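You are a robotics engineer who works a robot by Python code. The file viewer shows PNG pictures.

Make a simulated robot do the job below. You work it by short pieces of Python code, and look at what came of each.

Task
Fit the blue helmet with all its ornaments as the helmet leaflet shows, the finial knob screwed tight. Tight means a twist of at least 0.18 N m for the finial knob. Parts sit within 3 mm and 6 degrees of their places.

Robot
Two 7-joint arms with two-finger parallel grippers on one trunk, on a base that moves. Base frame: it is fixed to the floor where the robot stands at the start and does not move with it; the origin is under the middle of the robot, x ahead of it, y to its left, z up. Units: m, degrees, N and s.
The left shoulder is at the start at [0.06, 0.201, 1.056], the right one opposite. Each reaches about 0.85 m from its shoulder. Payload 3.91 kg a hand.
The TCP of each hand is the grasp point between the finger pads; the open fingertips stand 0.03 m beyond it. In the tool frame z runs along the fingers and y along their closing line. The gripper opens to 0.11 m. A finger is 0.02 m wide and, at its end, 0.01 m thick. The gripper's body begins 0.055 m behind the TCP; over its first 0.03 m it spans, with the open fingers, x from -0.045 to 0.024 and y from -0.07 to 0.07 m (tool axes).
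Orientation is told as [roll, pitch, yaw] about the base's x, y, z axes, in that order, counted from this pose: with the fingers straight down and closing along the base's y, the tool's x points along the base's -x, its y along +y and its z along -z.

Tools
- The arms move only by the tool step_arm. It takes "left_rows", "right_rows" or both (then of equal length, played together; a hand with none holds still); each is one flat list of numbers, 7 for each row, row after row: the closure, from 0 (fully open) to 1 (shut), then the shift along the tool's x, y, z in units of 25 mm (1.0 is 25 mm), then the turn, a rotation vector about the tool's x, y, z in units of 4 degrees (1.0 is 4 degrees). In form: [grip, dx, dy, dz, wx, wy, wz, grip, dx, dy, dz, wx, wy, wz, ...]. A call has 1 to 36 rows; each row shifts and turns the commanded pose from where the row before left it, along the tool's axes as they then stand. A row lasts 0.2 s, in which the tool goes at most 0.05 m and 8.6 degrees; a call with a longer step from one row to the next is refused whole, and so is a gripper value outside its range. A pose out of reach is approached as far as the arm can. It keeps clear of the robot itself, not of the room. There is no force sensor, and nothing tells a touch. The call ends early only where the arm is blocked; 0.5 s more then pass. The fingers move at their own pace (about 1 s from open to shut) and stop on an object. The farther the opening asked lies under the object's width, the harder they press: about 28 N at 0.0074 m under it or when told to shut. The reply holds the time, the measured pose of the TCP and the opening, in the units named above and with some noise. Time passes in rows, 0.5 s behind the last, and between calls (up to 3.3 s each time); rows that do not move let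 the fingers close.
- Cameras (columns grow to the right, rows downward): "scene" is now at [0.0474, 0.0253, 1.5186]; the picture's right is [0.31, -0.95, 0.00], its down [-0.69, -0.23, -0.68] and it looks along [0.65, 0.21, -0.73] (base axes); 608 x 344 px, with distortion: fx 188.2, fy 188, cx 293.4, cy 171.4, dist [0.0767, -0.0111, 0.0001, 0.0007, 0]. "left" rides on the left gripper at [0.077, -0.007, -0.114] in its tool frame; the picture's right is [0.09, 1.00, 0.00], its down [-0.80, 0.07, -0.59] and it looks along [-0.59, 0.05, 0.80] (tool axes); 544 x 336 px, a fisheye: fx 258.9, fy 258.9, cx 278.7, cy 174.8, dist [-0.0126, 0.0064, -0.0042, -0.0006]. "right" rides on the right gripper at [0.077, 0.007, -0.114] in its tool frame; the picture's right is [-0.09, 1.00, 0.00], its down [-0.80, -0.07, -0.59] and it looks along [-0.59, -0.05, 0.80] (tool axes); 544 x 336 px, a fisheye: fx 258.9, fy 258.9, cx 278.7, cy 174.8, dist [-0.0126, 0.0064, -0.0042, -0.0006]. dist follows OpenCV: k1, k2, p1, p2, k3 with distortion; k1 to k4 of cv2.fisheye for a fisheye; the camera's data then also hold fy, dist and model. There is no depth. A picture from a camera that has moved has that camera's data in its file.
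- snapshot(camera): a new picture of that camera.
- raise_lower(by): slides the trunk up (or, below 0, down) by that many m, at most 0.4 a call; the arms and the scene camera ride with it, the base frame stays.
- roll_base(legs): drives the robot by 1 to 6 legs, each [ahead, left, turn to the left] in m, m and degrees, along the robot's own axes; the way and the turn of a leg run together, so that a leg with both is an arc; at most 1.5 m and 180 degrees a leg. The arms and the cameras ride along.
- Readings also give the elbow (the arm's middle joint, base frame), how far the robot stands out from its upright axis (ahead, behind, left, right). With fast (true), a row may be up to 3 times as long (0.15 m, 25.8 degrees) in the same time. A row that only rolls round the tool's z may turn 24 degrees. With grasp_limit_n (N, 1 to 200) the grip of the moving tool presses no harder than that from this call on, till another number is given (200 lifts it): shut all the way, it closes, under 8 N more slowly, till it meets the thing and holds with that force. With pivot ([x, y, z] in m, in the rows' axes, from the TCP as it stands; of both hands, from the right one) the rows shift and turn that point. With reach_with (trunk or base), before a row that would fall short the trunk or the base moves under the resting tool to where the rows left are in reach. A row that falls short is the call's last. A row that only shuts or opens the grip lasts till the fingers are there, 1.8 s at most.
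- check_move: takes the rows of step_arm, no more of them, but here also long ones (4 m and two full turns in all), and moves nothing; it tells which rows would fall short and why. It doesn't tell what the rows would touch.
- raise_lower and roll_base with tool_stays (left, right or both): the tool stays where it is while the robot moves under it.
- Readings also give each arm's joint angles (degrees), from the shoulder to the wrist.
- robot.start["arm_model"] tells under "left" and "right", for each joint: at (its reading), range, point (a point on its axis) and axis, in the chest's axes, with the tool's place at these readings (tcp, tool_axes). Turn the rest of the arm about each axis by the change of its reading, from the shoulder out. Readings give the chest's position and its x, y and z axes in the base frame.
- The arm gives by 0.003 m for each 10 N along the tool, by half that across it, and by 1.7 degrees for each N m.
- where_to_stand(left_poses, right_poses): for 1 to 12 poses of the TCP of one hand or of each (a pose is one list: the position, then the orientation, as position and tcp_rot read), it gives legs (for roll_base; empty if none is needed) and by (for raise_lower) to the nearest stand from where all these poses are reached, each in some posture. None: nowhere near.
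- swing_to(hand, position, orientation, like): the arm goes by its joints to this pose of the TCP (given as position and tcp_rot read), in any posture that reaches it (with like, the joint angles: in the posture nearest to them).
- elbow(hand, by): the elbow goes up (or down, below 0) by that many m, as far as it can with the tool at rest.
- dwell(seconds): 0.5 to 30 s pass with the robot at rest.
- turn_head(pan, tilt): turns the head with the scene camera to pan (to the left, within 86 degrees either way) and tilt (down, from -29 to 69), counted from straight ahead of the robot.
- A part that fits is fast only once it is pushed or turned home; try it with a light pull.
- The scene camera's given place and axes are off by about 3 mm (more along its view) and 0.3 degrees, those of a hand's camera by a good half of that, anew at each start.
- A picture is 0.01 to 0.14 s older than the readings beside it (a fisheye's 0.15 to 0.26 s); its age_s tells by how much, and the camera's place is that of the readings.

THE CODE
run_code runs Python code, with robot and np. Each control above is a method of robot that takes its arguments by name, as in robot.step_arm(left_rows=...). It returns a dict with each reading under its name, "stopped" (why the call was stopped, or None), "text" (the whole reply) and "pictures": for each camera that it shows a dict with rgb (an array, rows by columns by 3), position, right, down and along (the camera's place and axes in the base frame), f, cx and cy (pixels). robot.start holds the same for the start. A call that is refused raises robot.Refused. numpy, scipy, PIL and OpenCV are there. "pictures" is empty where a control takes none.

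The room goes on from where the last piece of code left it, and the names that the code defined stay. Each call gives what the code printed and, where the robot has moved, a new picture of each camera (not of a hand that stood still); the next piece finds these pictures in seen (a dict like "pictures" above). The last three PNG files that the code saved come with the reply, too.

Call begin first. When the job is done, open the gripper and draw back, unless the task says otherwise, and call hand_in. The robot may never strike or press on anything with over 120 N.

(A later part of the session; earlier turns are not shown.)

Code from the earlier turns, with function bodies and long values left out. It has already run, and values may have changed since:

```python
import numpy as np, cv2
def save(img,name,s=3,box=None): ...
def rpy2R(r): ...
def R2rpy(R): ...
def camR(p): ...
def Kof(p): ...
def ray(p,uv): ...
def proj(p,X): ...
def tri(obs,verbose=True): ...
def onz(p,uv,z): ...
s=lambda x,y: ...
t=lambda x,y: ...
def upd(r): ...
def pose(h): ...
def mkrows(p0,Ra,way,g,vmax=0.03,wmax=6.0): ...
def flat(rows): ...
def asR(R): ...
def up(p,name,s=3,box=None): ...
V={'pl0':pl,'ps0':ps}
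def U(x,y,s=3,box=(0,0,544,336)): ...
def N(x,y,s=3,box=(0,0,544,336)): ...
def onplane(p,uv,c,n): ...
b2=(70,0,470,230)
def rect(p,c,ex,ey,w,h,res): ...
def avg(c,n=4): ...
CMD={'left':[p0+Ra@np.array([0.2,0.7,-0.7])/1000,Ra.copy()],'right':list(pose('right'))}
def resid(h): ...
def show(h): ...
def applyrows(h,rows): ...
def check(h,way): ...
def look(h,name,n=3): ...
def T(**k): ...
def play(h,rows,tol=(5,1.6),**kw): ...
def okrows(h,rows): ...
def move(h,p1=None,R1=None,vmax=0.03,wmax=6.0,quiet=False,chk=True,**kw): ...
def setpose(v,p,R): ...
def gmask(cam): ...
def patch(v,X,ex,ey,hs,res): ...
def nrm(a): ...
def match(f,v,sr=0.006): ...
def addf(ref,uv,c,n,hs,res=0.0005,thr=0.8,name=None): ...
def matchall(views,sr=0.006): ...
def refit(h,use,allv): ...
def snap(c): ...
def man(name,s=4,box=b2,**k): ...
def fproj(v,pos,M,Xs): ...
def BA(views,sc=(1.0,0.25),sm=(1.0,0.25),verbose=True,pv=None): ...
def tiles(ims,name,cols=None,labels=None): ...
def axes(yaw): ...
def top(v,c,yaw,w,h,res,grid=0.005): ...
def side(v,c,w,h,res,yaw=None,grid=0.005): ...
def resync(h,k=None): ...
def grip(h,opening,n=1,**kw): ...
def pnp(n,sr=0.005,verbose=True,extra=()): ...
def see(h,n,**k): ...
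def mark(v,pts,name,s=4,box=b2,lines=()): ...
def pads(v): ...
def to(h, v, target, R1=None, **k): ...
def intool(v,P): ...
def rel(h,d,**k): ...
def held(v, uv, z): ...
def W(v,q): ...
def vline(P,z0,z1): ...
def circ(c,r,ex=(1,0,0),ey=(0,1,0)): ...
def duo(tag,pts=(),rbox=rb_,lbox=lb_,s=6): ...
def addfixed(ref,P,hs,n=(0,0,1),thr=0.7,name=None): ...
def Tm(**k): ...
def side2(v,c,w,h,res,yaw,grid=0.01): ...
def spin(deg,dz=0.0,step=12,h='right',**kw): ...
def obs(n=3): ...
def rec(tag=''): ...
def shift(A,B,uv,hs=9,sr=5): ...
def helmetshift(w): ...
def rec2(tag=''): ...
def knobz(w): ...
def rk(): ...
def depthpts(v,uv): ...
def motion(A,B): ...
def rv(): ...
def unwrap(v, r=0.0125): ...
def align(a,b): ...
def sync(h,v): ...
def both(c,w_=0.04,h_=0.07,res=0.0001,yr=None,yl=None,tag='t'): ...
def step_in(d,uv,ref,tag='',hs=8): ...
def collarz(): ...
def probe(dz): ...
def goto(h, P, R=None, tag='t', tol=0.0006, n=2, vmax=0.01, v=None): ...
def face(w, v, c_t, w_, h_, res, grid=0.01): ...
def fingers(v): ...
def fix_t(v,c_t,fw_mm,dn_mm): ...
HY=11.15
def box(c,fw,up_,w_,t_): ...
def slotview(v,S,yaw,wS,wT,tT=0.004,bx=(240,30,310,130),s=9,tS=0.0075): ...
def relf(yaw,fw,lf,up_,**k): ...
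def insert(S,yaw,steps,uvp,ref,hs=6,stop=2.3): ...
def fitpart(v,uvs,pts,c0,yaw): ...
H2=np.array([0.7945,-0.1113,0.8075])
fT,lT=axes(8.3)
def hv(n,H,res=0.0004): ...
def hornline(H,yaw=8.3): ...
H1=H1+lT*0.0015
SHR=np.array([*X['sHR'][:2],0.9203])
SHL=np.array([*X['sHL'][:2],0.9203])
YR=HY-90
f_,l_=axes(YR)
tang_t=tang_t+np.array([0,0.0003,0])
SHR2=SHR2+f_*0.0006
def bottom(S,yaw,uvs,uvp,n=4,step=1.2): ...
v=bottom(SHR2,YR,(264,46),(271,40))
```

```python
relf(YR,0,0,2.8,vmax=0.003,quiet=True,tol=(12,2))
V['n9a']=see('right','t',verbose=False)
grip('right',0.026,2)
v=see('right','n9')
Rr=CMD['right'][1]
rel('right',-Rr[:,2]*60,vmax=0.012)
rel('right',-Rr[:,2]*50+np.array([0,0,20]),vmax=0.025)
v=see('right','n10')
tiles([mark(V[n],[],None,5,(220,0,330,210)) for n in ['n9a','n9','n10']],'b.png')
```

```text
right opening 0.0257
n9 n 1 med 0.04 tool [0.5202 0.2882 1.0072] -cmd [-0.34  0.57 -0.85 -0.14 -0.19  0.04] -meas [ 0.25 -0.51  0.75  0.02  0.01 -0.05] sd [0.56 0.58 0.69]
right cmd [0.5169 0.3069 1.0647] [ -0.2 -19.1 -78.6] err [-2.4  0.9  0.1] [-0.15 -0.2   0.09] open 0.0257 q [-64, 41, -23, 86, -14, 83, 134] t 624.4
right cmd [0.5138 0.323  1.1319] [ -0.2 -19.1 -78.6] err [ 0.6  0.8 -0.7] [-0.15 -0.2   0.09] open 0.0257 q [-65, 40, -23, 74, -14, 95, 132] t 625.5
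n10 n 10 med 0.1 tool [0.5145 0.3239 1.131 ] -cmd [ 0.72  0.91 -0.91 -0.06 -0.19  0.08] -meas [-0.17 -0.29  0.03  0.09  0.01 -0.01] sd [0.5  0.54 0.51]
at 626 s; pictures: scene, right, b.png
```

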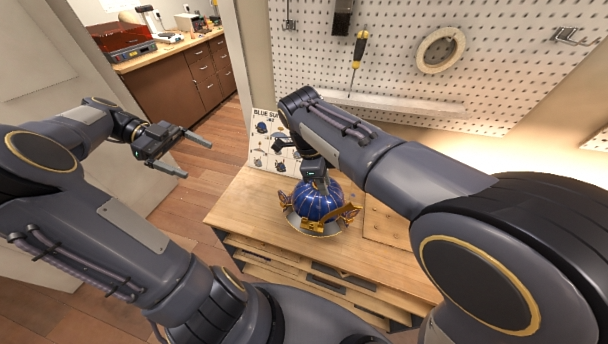

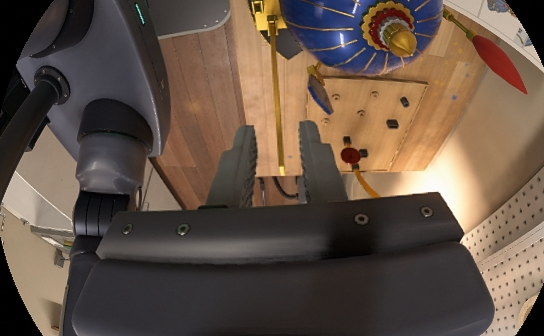

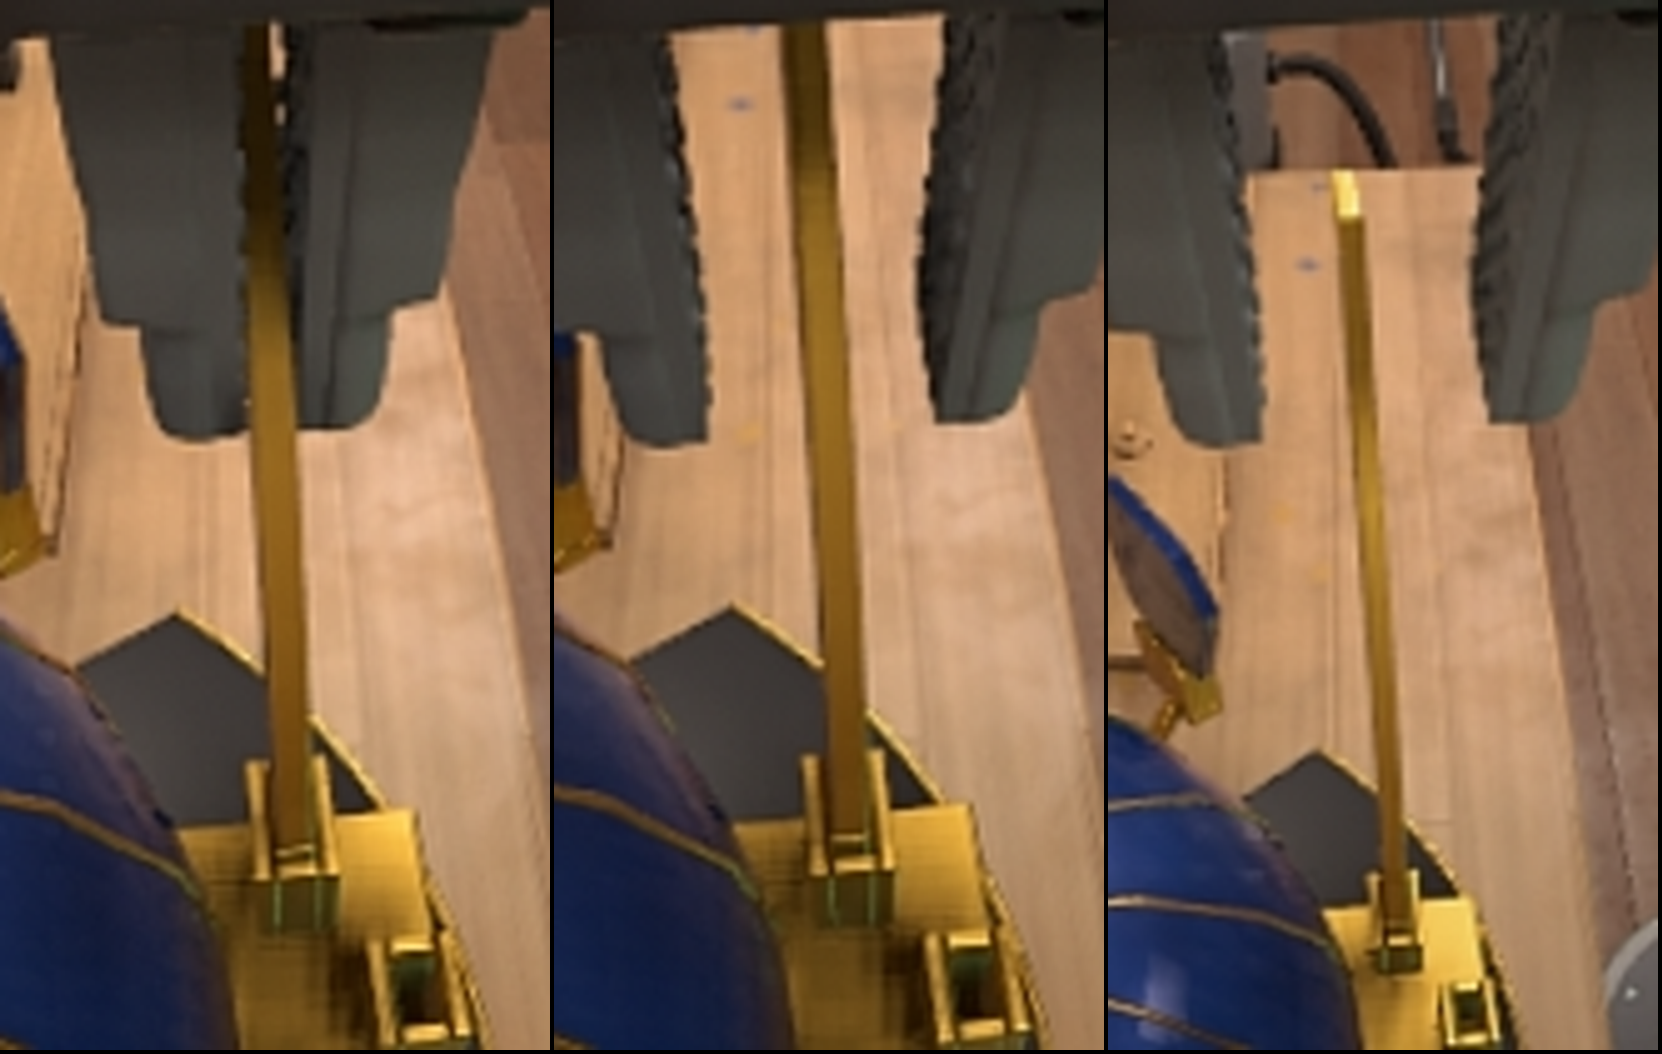

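```python
f_,l_=axes(YR)
def onpl(v,uv,P0,n):
    d=ray(v,uv);return v['position']+d*((P0-v['position'])@n)/(d@n)
# side view by the left camera
w=see('left','n10l')
im=side2(w,SHR+f_*0.04+np.array([0,0,0.072]),0.16,0.2,0.0003,YR+90)
up(w,'a.png',3)
v=V['n10']
tiles([im,mark(v,[SHR2+f_*a+np.array([0,0,0.151-(a-0.06)*0.35]) for a in (0.060,0.066,0.072)],None,5,(220,80,330,210))],'b.png')
```

```text
n10l n 2 med 0.09 tool [0.4188 0.6794 1.1609] -cmd [-1.2  -0.61  0.86 -0.02  0.08 -0.09] -meas [ 0.4   0.59 -0.84  0.08  0.06  0.  ] sd [0.67 0.59 0.7 ]
at 626 s; pictures: scene, a.png, b.png
```

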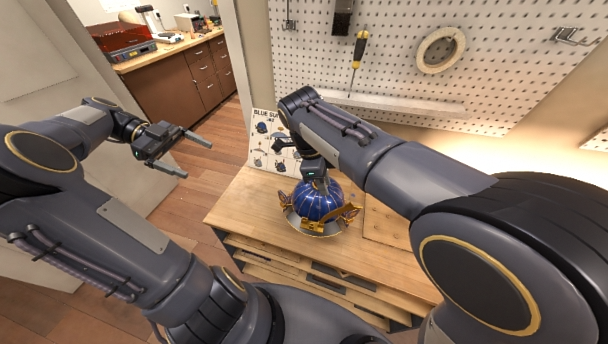

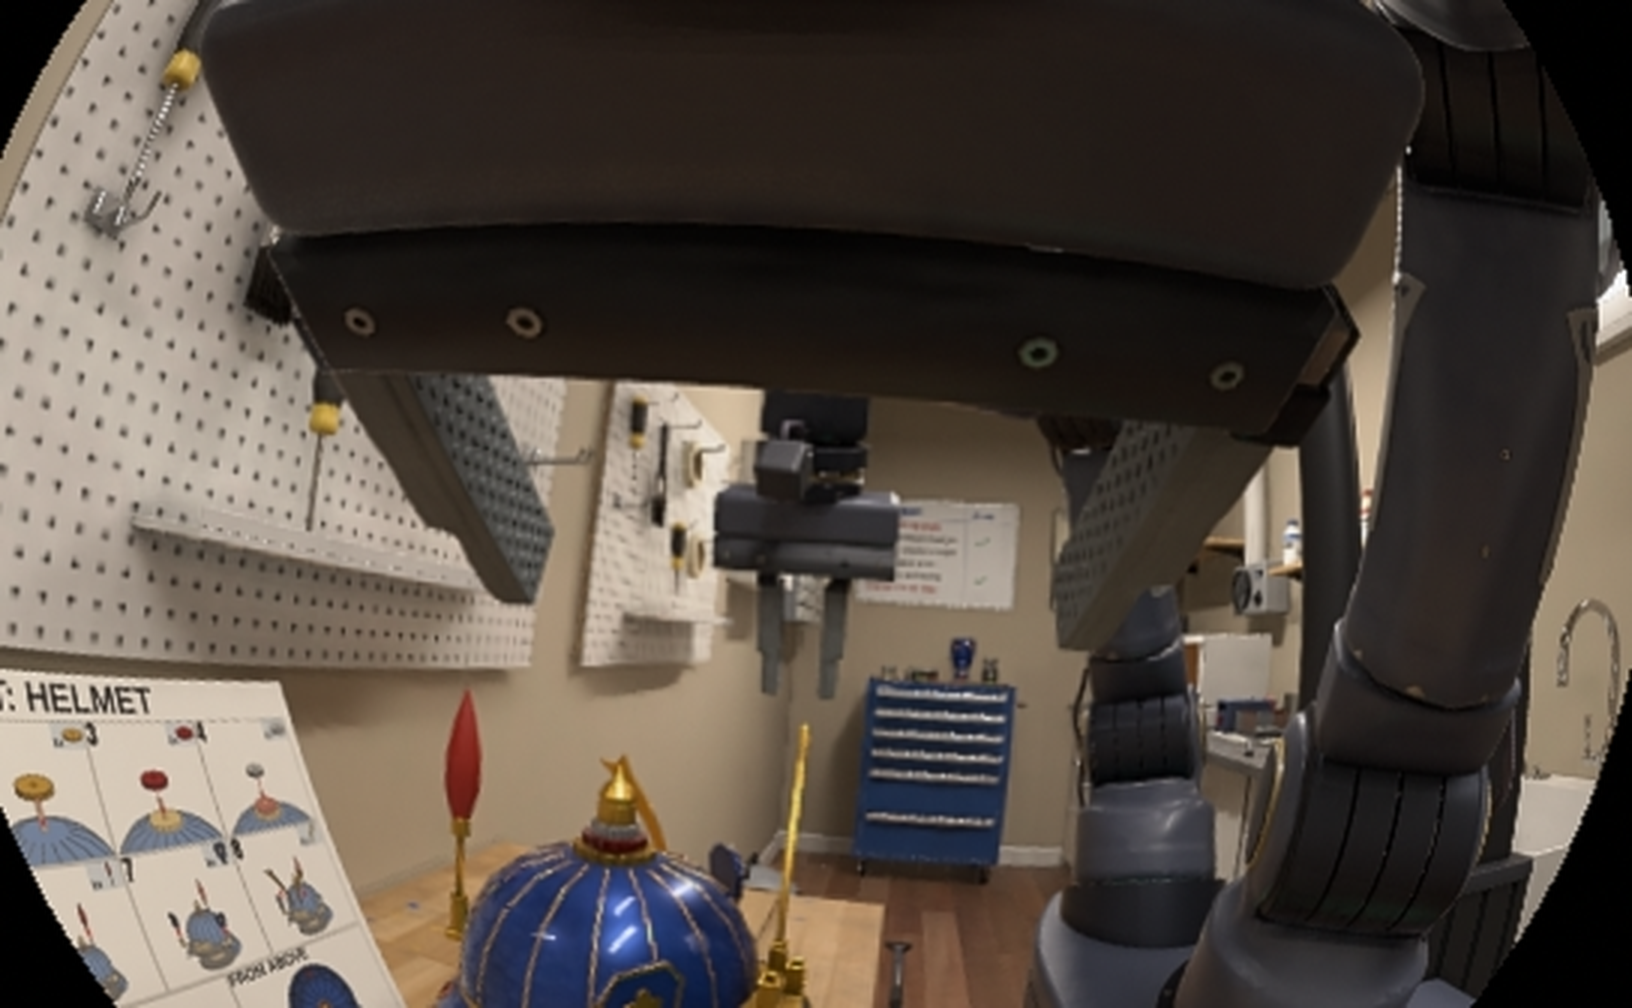

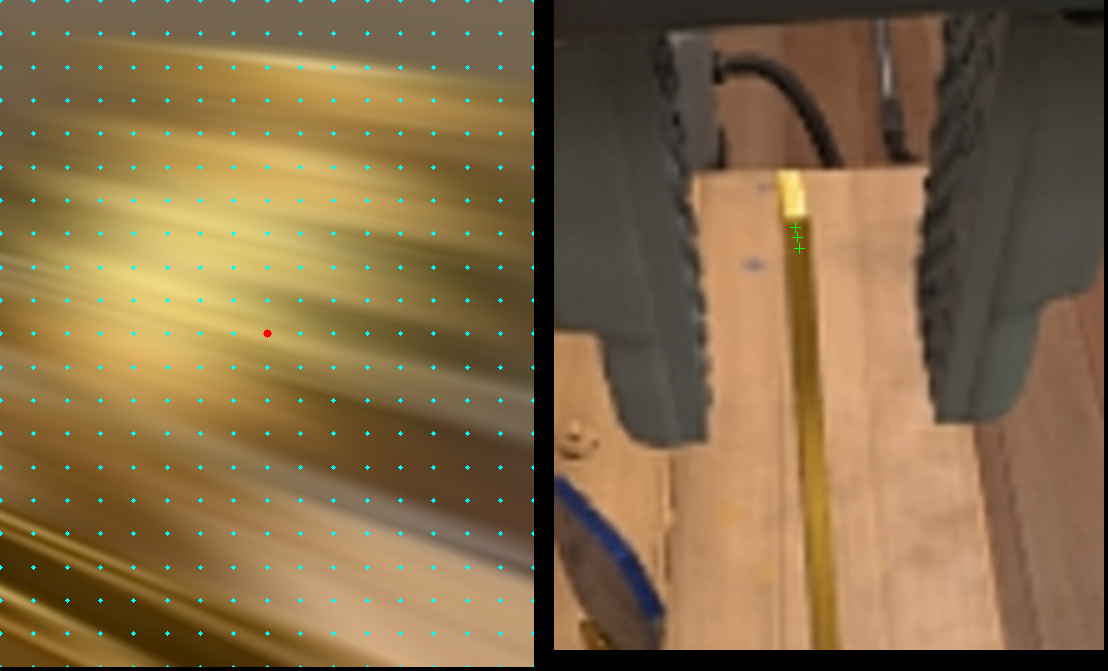

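```python
Tt=tri([(V['n10l'],U(805,725,3)),(V['n10'],U(242,216,5,(220,80,330,210)))])
print((Tt-SHR2)@f_,(Tt-SHR2)@l_,(Tt-SHR2)[2], np.linalg.norm(Tt-SHR2+[0,0,0.022]))
d=Tt-SHR2+[0,0,0.022];print(np.degrees(np.arctan2(d@f_,d[2])), np.degrees(np.arctan2(0.066,0.1545+0.0205)),np.hypot(0.066,0.175))
```

```text
[0.5288 0.2435 1.0735] [[-0.0, 0.0], [0.0, -0.0]]
0.06669793750123752 1.9824624962770772e-05 0.1532326608797635 0.1874969351721167
20.83807760341806 20.66360913485548 0.18703208280934047
at 626 s; pictures: none, as the robot has not moved
```

```python
def housing(v):
    c=[(x,y,z) for x in(0.074,0.103) for y in(-0.006,0.02) for z in(-0.11,-0.145)]
    L=[]
    for i,a in enumerate(c):
        for b in c[i+1:]:
            if sum(p!=q for p,q in zip(a,b))==1: L.append([W(v,a),W(v,b)])
    return L
u=proj(V['n10l'],W(V['n10'],[0.09,0.007,-0.127]));bx=(int(u[0])-40,int(u[1])-30,int(u[0])+40,int(u[1])+30)
a=mark(V['n10l'],[],None,10,bx,housing(V['n10']))
sc=avg('scene',3);u=proj(sc,W(V['n10'],[0.09,0.007,-0.127]));bx=(int(u[0])-30,int(u[1])-25,int(u[0])+50,int(u[1])+35)
b=mark(sc,[],None,10,bx,housing(V['n10']))[::-1,::-1]
tiles([a,b],'b.png')
```

```text
at 626 s; pictures: b.png
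```

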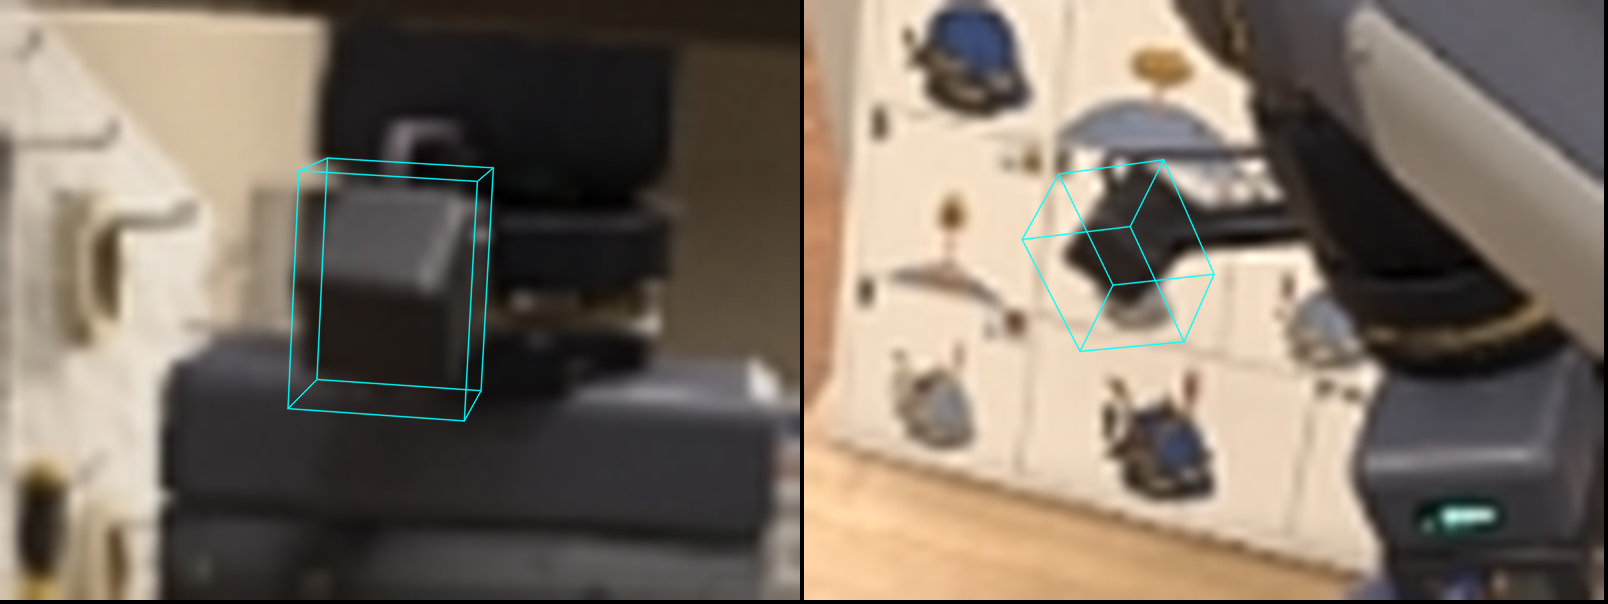

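```python
RH=rpy2R([0,-15,8.3])
G2=H2+fT*0.025+np.array([0,0,0.092])
pre=G2-RH[:,2]*0.11
move('right',np.array([0.51,0.31,1.17]),[0,-17,-70],vmax=0.03,quiet=True)
move('right',np.array([0.68,-0.02,1.15]),RH,vmax=0.035,quiet=True)
move('right',pre,RH,vmax=0.03)
v=see('right','o0')
mark(v,[H1,H2],'b.png',4,b2,[hornline(H2)]);
```

```text
right cmd [ 0.7911 -0.1118  1.0058] [  0.  -15.    8.3] err [-1.8  4.1 -0.6] [-0.21  0.07 -0.35] open 0.0257 q [3, 36, -25, 68, 2, 57, -25] t 633.4
o0 n 13 med 0.1 tool [ 0.7901 -0.1092  1.0058] -cmd [-0.99  2.65  0.06 -0.08  0.   -0.29] -meas [ 0.58 -0.95  0.41  0.13 -0.07  0.06] sd [0.56 0.65 0.5 ]
at 634 s; pictures: scene, right, b.png
```

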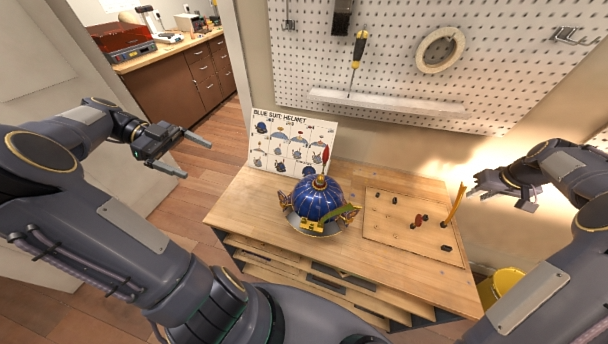

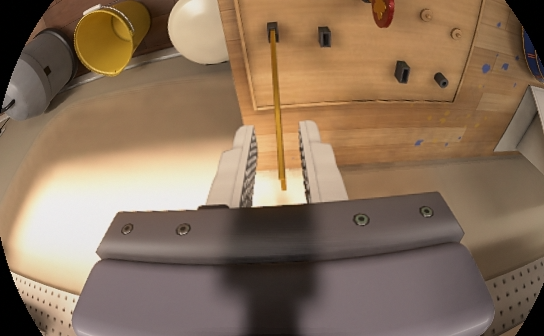

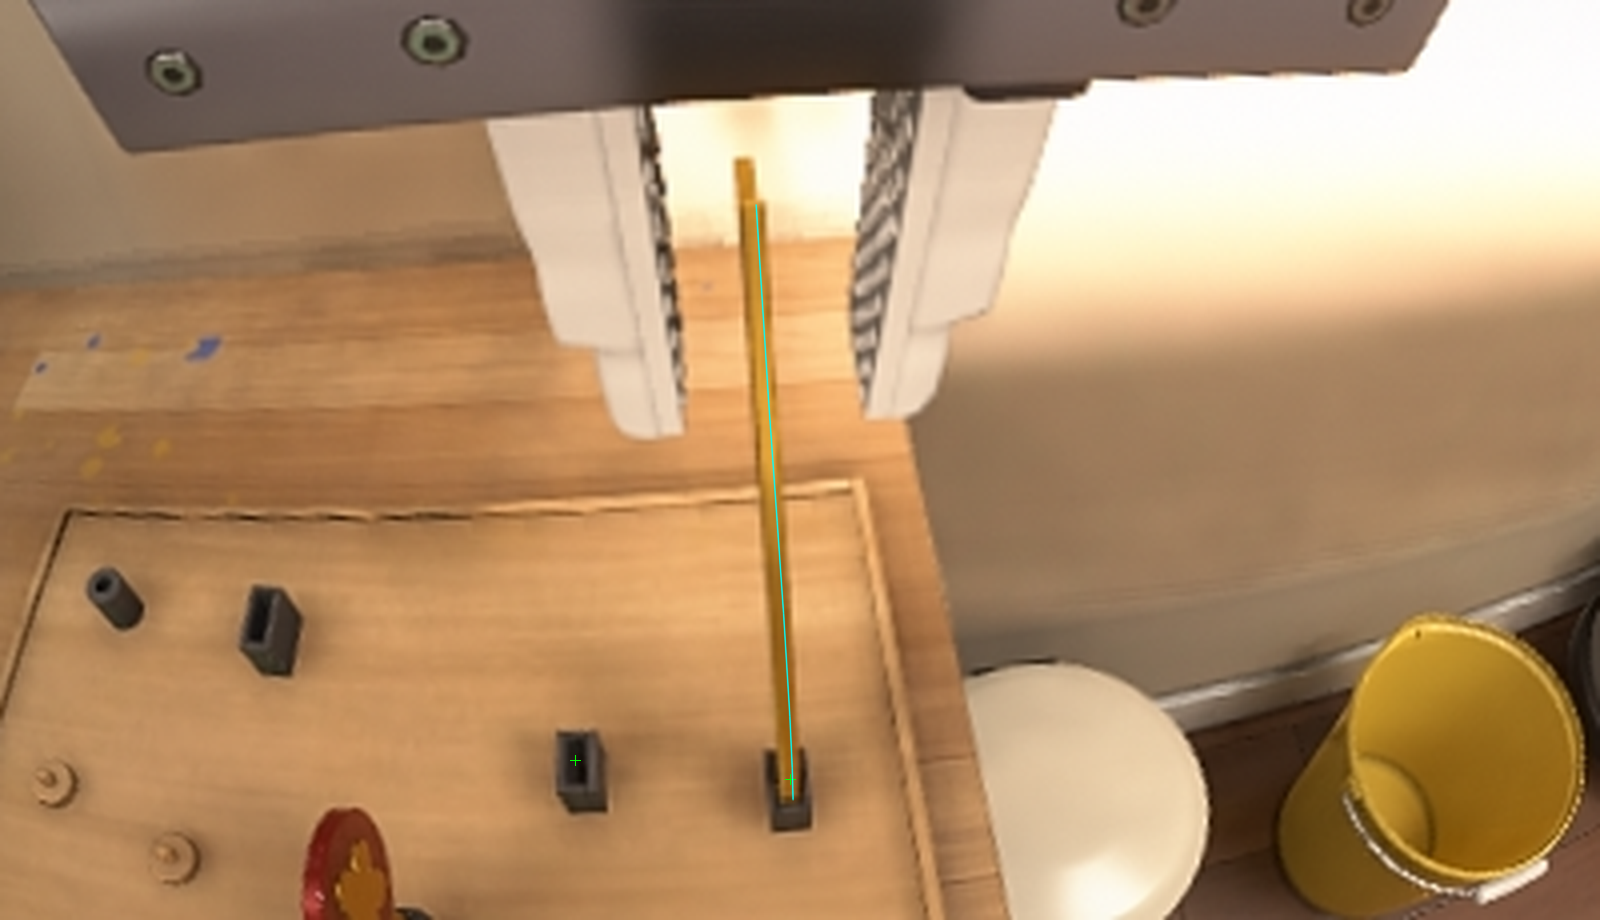

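```python
H2=H2+lT*0.0008
G2=H2+fT*0.025+np.array([0,0,0.092])
sync('right',v)
move('right',G2-RH[:,2]*0.09,RH,vmax=0.01,quiet=True)
rel('right',RH[:,2]*70,vmax=0.012)
v=see('right','o1');print(intool(v,G2))
v=goto('right',G2,tag='o2',v=v,n=1,vmax=0.008);print(intool(v,G2))
mark(v,[H1,H2],'b.png',4,b2,[hornline(H2)]+pads(v));
```

```text
right cmd [ 0.814  -0.1076  0.9188] [  0.  -15.    8.3] err [-1.  -2.2 -0.6] [ 0.12 -0.18  0.23] open 0.0257 q [9, 46, -22, 66, 5, 48, -27] t 636.5
o1 n 10 med 0.12 tool [ 0.8139 -0.11    0.9184] -cmd [-0.14 -2.32 -0.41  0.   -0.25  0.07] -meas [ 0.96 -0.27  0.01 -0.12 -0.07 -0.16] sd [0.57 0.54 0.48]
[-0.48  2.28 19.73]
o2 n 9 med 0.16 tool [ 0.8194 -0.1063  0.8994] -cmd [ 0.11 -1.74 -0.46 -0.05 -0.14  0.12] -meas [ 0.27 -0.32 -0.25 -0.16 -0.05 -0.11] sd [0.47 0.57 0.5 ]
o2 n 9 med 0.18 tool [ 0.8185 -0.1069  0.8997] -cmd [-0.54 -1.79 -0.23 -0.01 -0.13  0.12] -meas [ 1.17 -0.04 -0.27 -0.12 -0.05 -0.11] sd [0.61 0.54 0.48]
[-0.57 -0.05  0.39]
at 639 s; pictures: scene, right, b.png
```

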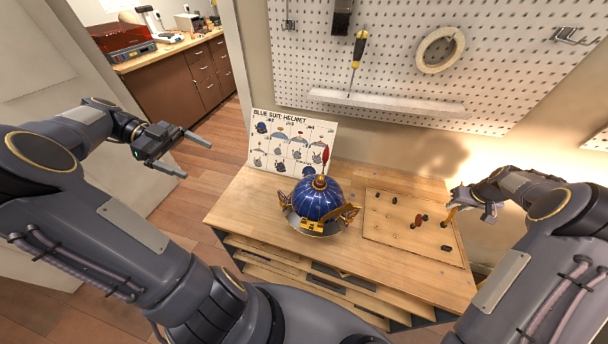

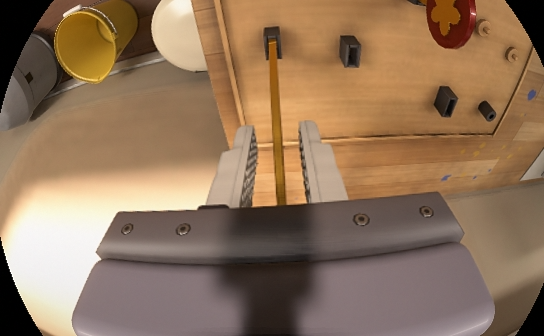

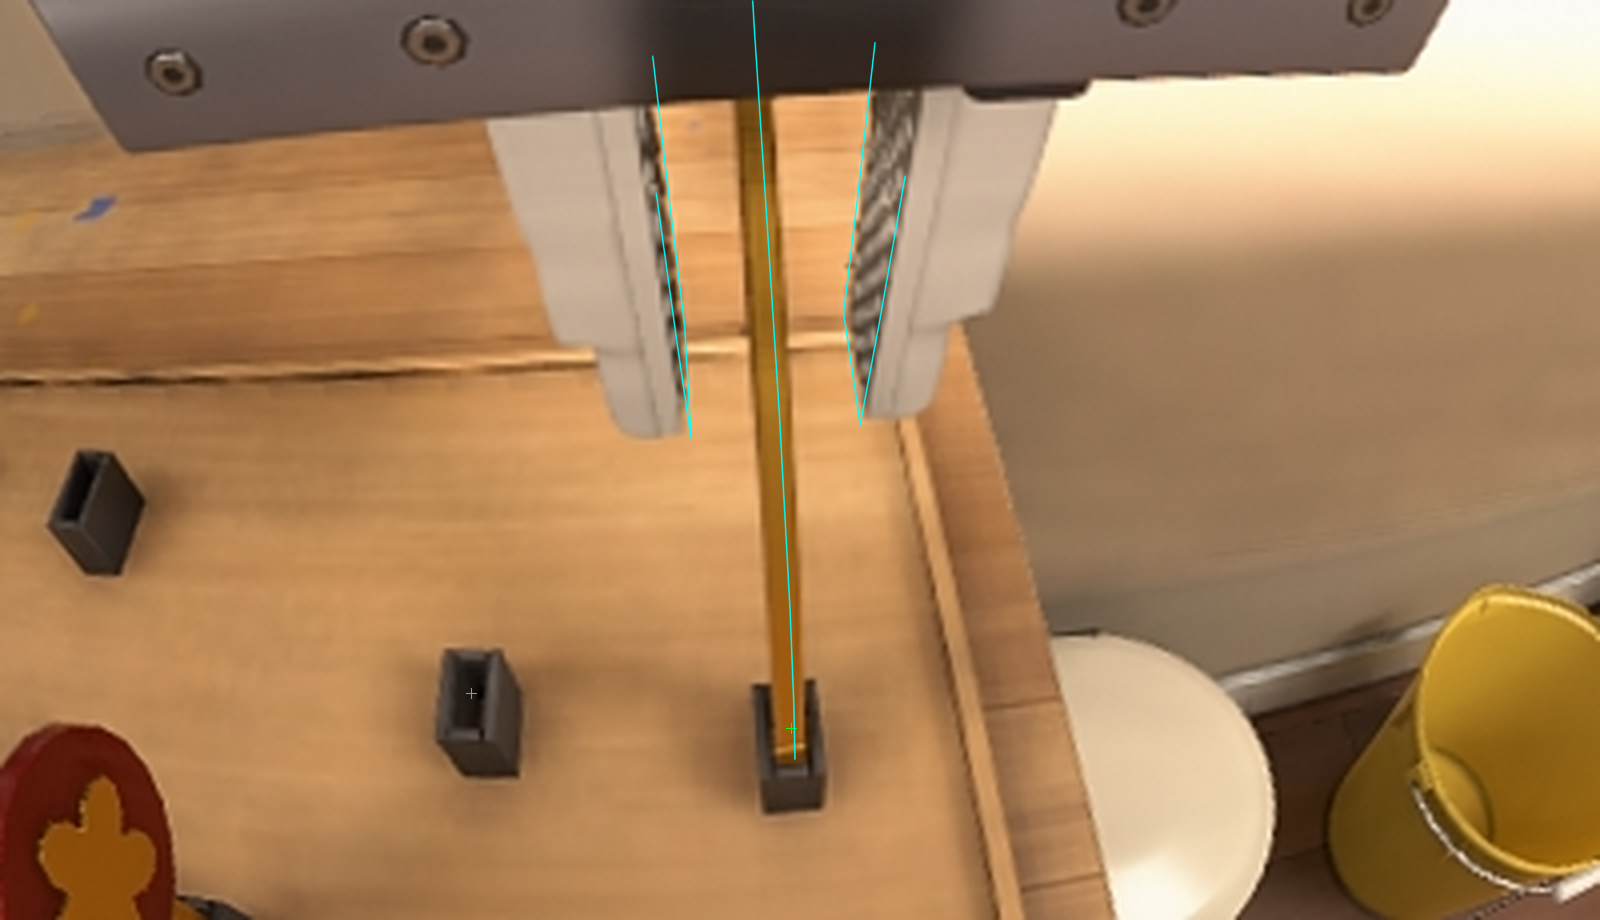

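```python
sync('right',v)
relf(8.3,0,0.4,0,quiet=True)
grip('right',0.008,1,grasp_limit_n=28)
grip('right',0.0,2,grasp_limit_n=28)
v=see('right','o3')
tang_t=v['tool'][1].T@(H2-np.array([0,0,0.020])-v['tool'][0]);print(tang_t)
for d in [5,8,12]:
    rel('right',[0,0,d],vmax=0.003,quiet=True)
    w=see('right','t',verbose=False)
    print(np.round((w['tool'][0]-CMD['right'][0])*1000,1),np.round((w['meas'][0]-CMD['right'][0])*1000,1))
rel('right',[0,0,40],vmax=0.012)
v=see('right','o4')
tiles([mark(V[n],[W(V[n],tang_t)],None,8,(235,0,305,130)) for n in ['o3','t','o4']],'b.png')
```

```text
right opening 0.0069
right opening 0.0043
o3 n 9 med 0.14 tool [ 0.819  -0.1069  0.899 ] -cmd [ 0.57 -0.33 -0.74  0.05  0.02 -0.03] -meas [ 0.19  0.03  0.39 -0.06 -0.12 -0.04] sd [0.46 0.46 0.5 ]
[ 5.30794840e-02 -5.06231290e-05  1.01146706e-01]
[ 0.2 -0.1 -0.4] [ 0.1  0.1 -0.4]
[ 1.  -0.2 -0. ] [1.5 1.1 0.2]
[ 0.5 -0.6 -0.7] [ 0.2 -0.6 -1.2]
right cmd [ 0.8184 -0.1065  0.9647] [ -0.  -15.1   8.4] err [-0.1  0.4  0.7] [0.01 0.13 0.08] open 0.0043 q [6, 43, -23, 63, 4, 55, -25] t 647.8
o4 n 10 med 0.11 tool [ 0.8184 -0.1068  0.9649] -cmd [ 0.02 -0.21  0.19 -0.04  0.05  0.07] -meas [-0.16 -0.46 -0.28 -0.05 -0.08 -0.01] sd [0.45 0.48 0.48]
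at 648 s; pictures: scene, right, b.png
```

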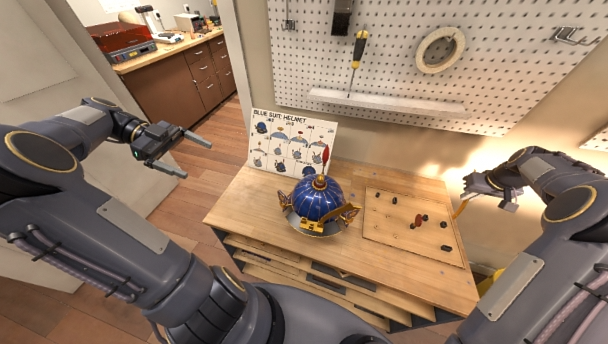

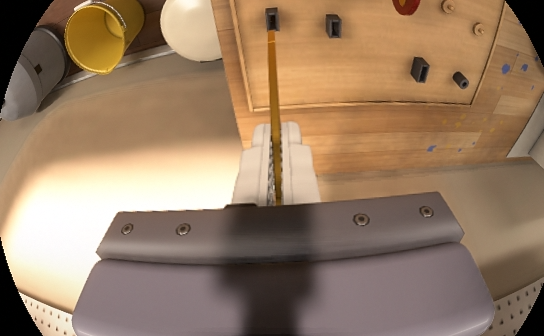

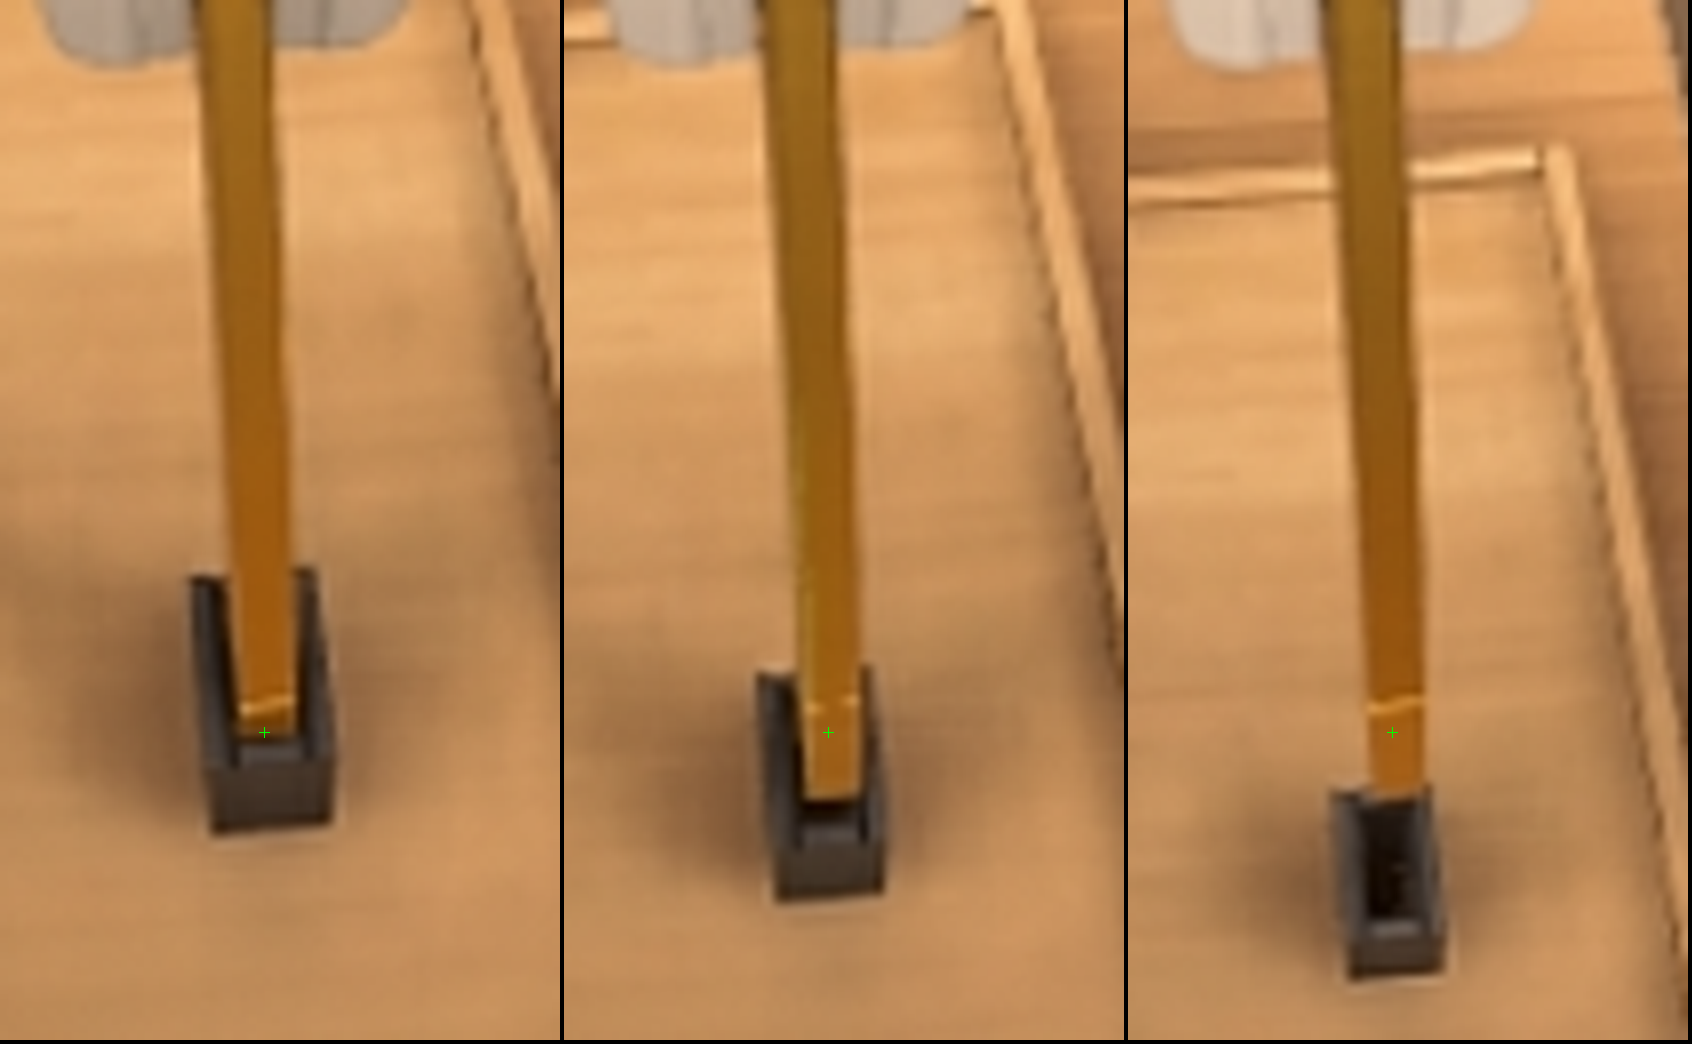

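```python
move('right',np.array([0.76,-0.08,1.14]),RH,vmax=0.025,quiet=True)
move('right',np.array([0.55,0.10,1.23]),[0,-15,12],vmax=0.03,quiet=True)
move('right',np.array([0.45,0.385,1.23]),[0,-15,14],vmax=0.03,quiet=True)
move('right',np.array([0.46,0.385,1.15]),[0,-15,14],vmax=0.02)
move('left',np.array([0.42,0.52,1.10]),None,vmax=0.03)
v=see('right','o5');w=see('left','o5l')
im=face(w,v,tang_t,0.06,0.08,0.0001)
im2=face(w,v,fix_t(v,tang_t,40,-85),0.16,0.2,0.00025)
tiles([im,im2],'b.png')
```

```text
right cmd [0.46  0.385 1.15 ] [  0. -15.  14.] err [0.2 0.7 0.7] [0.07 0.12 0.03] open 0.0043 q [-62, 29, 0, 85, -22, 76, 60] t 657.7
left cmd [0.42 0.52 1.1 ] [  0. -65. -76.] err [-1.2 -1.9  0.2] [-0.1  -0.02 -0.1 ] open 0.11 q [62, 1, 23, 114, 37, 92, -132] t 659.3
o5 n 10 med 0.14 tool [0.4596 0.386  1.151 ] -cmd [-0.44  1.01  0.96  0.13  0.13  0.07] -meas [-0.74  0.31  0.06  0.06  0.01  0.04] sd [0.41 0.46 0.45]
o5l n 1 med 0.03 tool [0.4192 0.5189 1.1002] -cmd [-0.78 -1.1   0.16 -0.09  0.03 -0.1 ] -meas [ 0.32  0.4  -0.14  0.02  0.01 -0.01] sd [0.61 0.65 0.52]
at 660 s; pictures: scene, right, left, b.png
```

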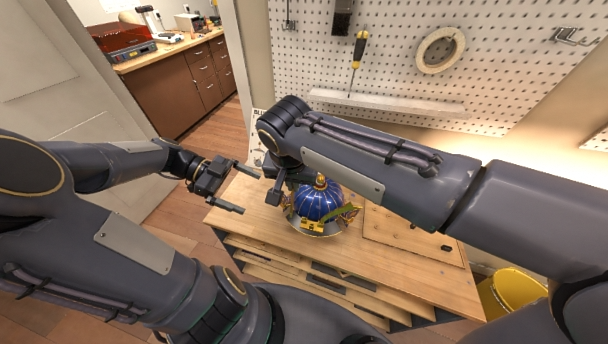

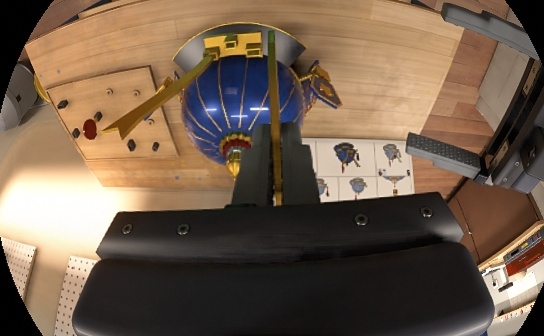

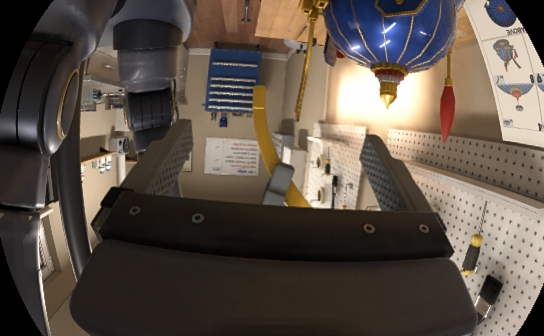

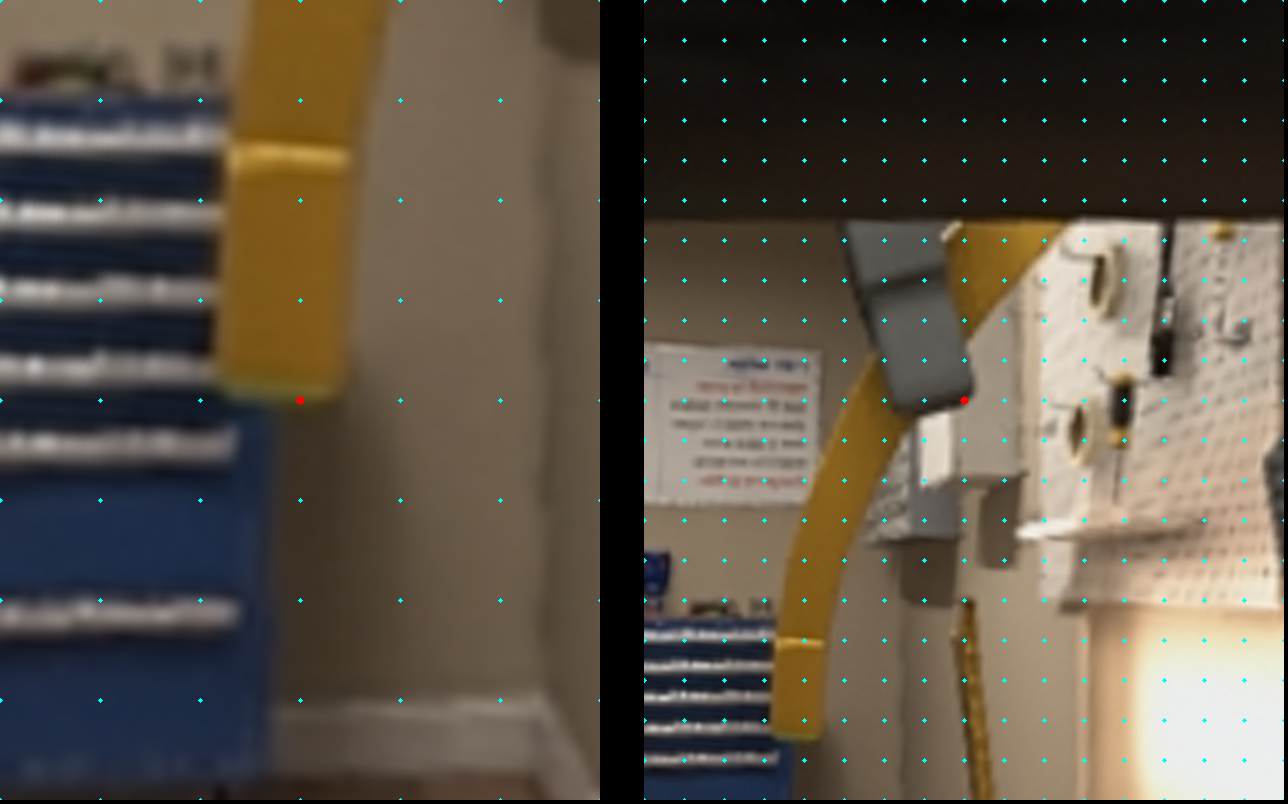

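```python
tang_t=fix_t(v,tang_t,-1.5,-0.1)+np.array([0,-0.0002,0])
move('left',np.array([0.42,0.70,1.16]),None,vmax=0.04,quiet=True)
YL=HY+90
R=rpy2R([0,-17.2,YL])
P=SHL+np.array([0,0,0.06])-R@tang_t;print(P)
check('right',[(np.array([0.48,0.385,1.19]),rpy2R([0,-17,50])),(P+np.array([0,0,0.09]),R),(P,R),(P-np.array([0,0,0.09]),R)])
# clearance of the housing to horn 1's inner edge at full depth
Pf=P-np.array([0,0,0.086])
e1=np.array(hornline(SHR2,YR));e1[:,2]-=0.0015
E=np.concatenate([np.linspace(e1[i],e1[i+1],20) for i in range(len(e1)-1)])
q=(E-Pf)@R
def boxd(q,lo,hi): return np.linalg.norm(np.maximum(np.maximum(np.array(lo)-q,q-np.array(hi)),0),axis=1).min()
print('housing',boxd(q,[0.074,-0.006,-0.145],[0.103,0.02,-0.11]),'body',boxd(q,[-0.045,-0.07,-0.105],[0.024,0.07,-0.055]),'fingers',boxd(q,[-0.01,-0.03,-0.055],[0.01,0.03,0.03]))
```

```text
[0.49979836 0.38652961 1.09257936]
every row is in reach
housing 0.01638915427185857 body 0.08039542571491805 fingers 0.08118225249786803
at 662 s; pictures: scene, left
```

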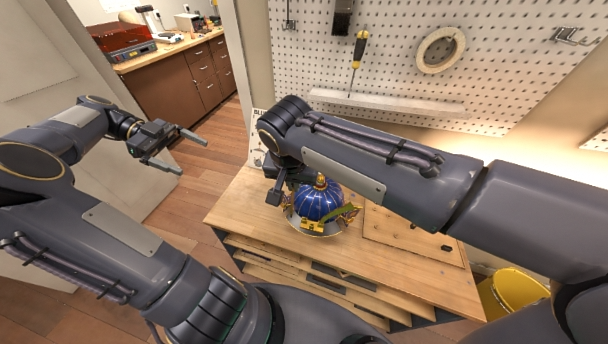

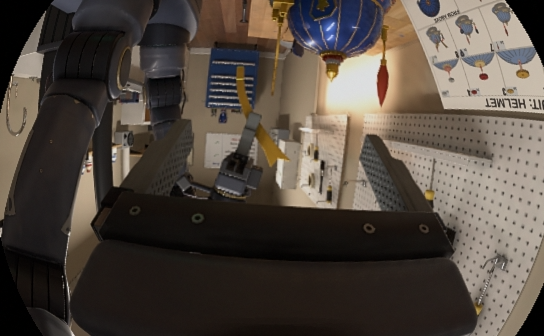

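```python
move('right',np.array([0.48,0.385,1.19]),[0,-17,50],vmax=0.03,quiet=True)
move('right',P+np.array([0,0,0.09]),R,vmax=0.025,quiet=True)
r=move('right',P,R,vmax=0.015);print({k:r[k] for k in r if 'elbow' in k})
v=see('right','o6')
up(v,'a.png',4,b2)
tiles(slotview(v,SHL,YL,0.0155,0.013,0.005,bx=(235,0,305,70),s=12),'b.png')
```

```text
right cmd [0.4998 0.3865 1.0926] [  0.  -17.2 101.2] err [-1.1 -1.   2.3] [0.14 0.32 0.04] open 0.0043 q [-33, 32, 19, 89, -12, 64, -38] t 668.8
{'left_elbow': [0.181, 0.6436, 1.3126], 'right_elbow': [0.3906, 0.0426, 1.3567]}
o6 n 4 med 0.1 tool [0.4991 0.3855 1.0939] -cmd [-0.66 -1.07  1.29  0.07  0.21 -0.02] -meas [ 0.64  0.26 -0.63 -0.07 -0.11 -0.06] sd [0.61 0.55 0.7 ]
tang-socket fw,left,up [-0.71  1.25 61.25]
at 669 s; pictures: scene, right, a.png, b.png
```

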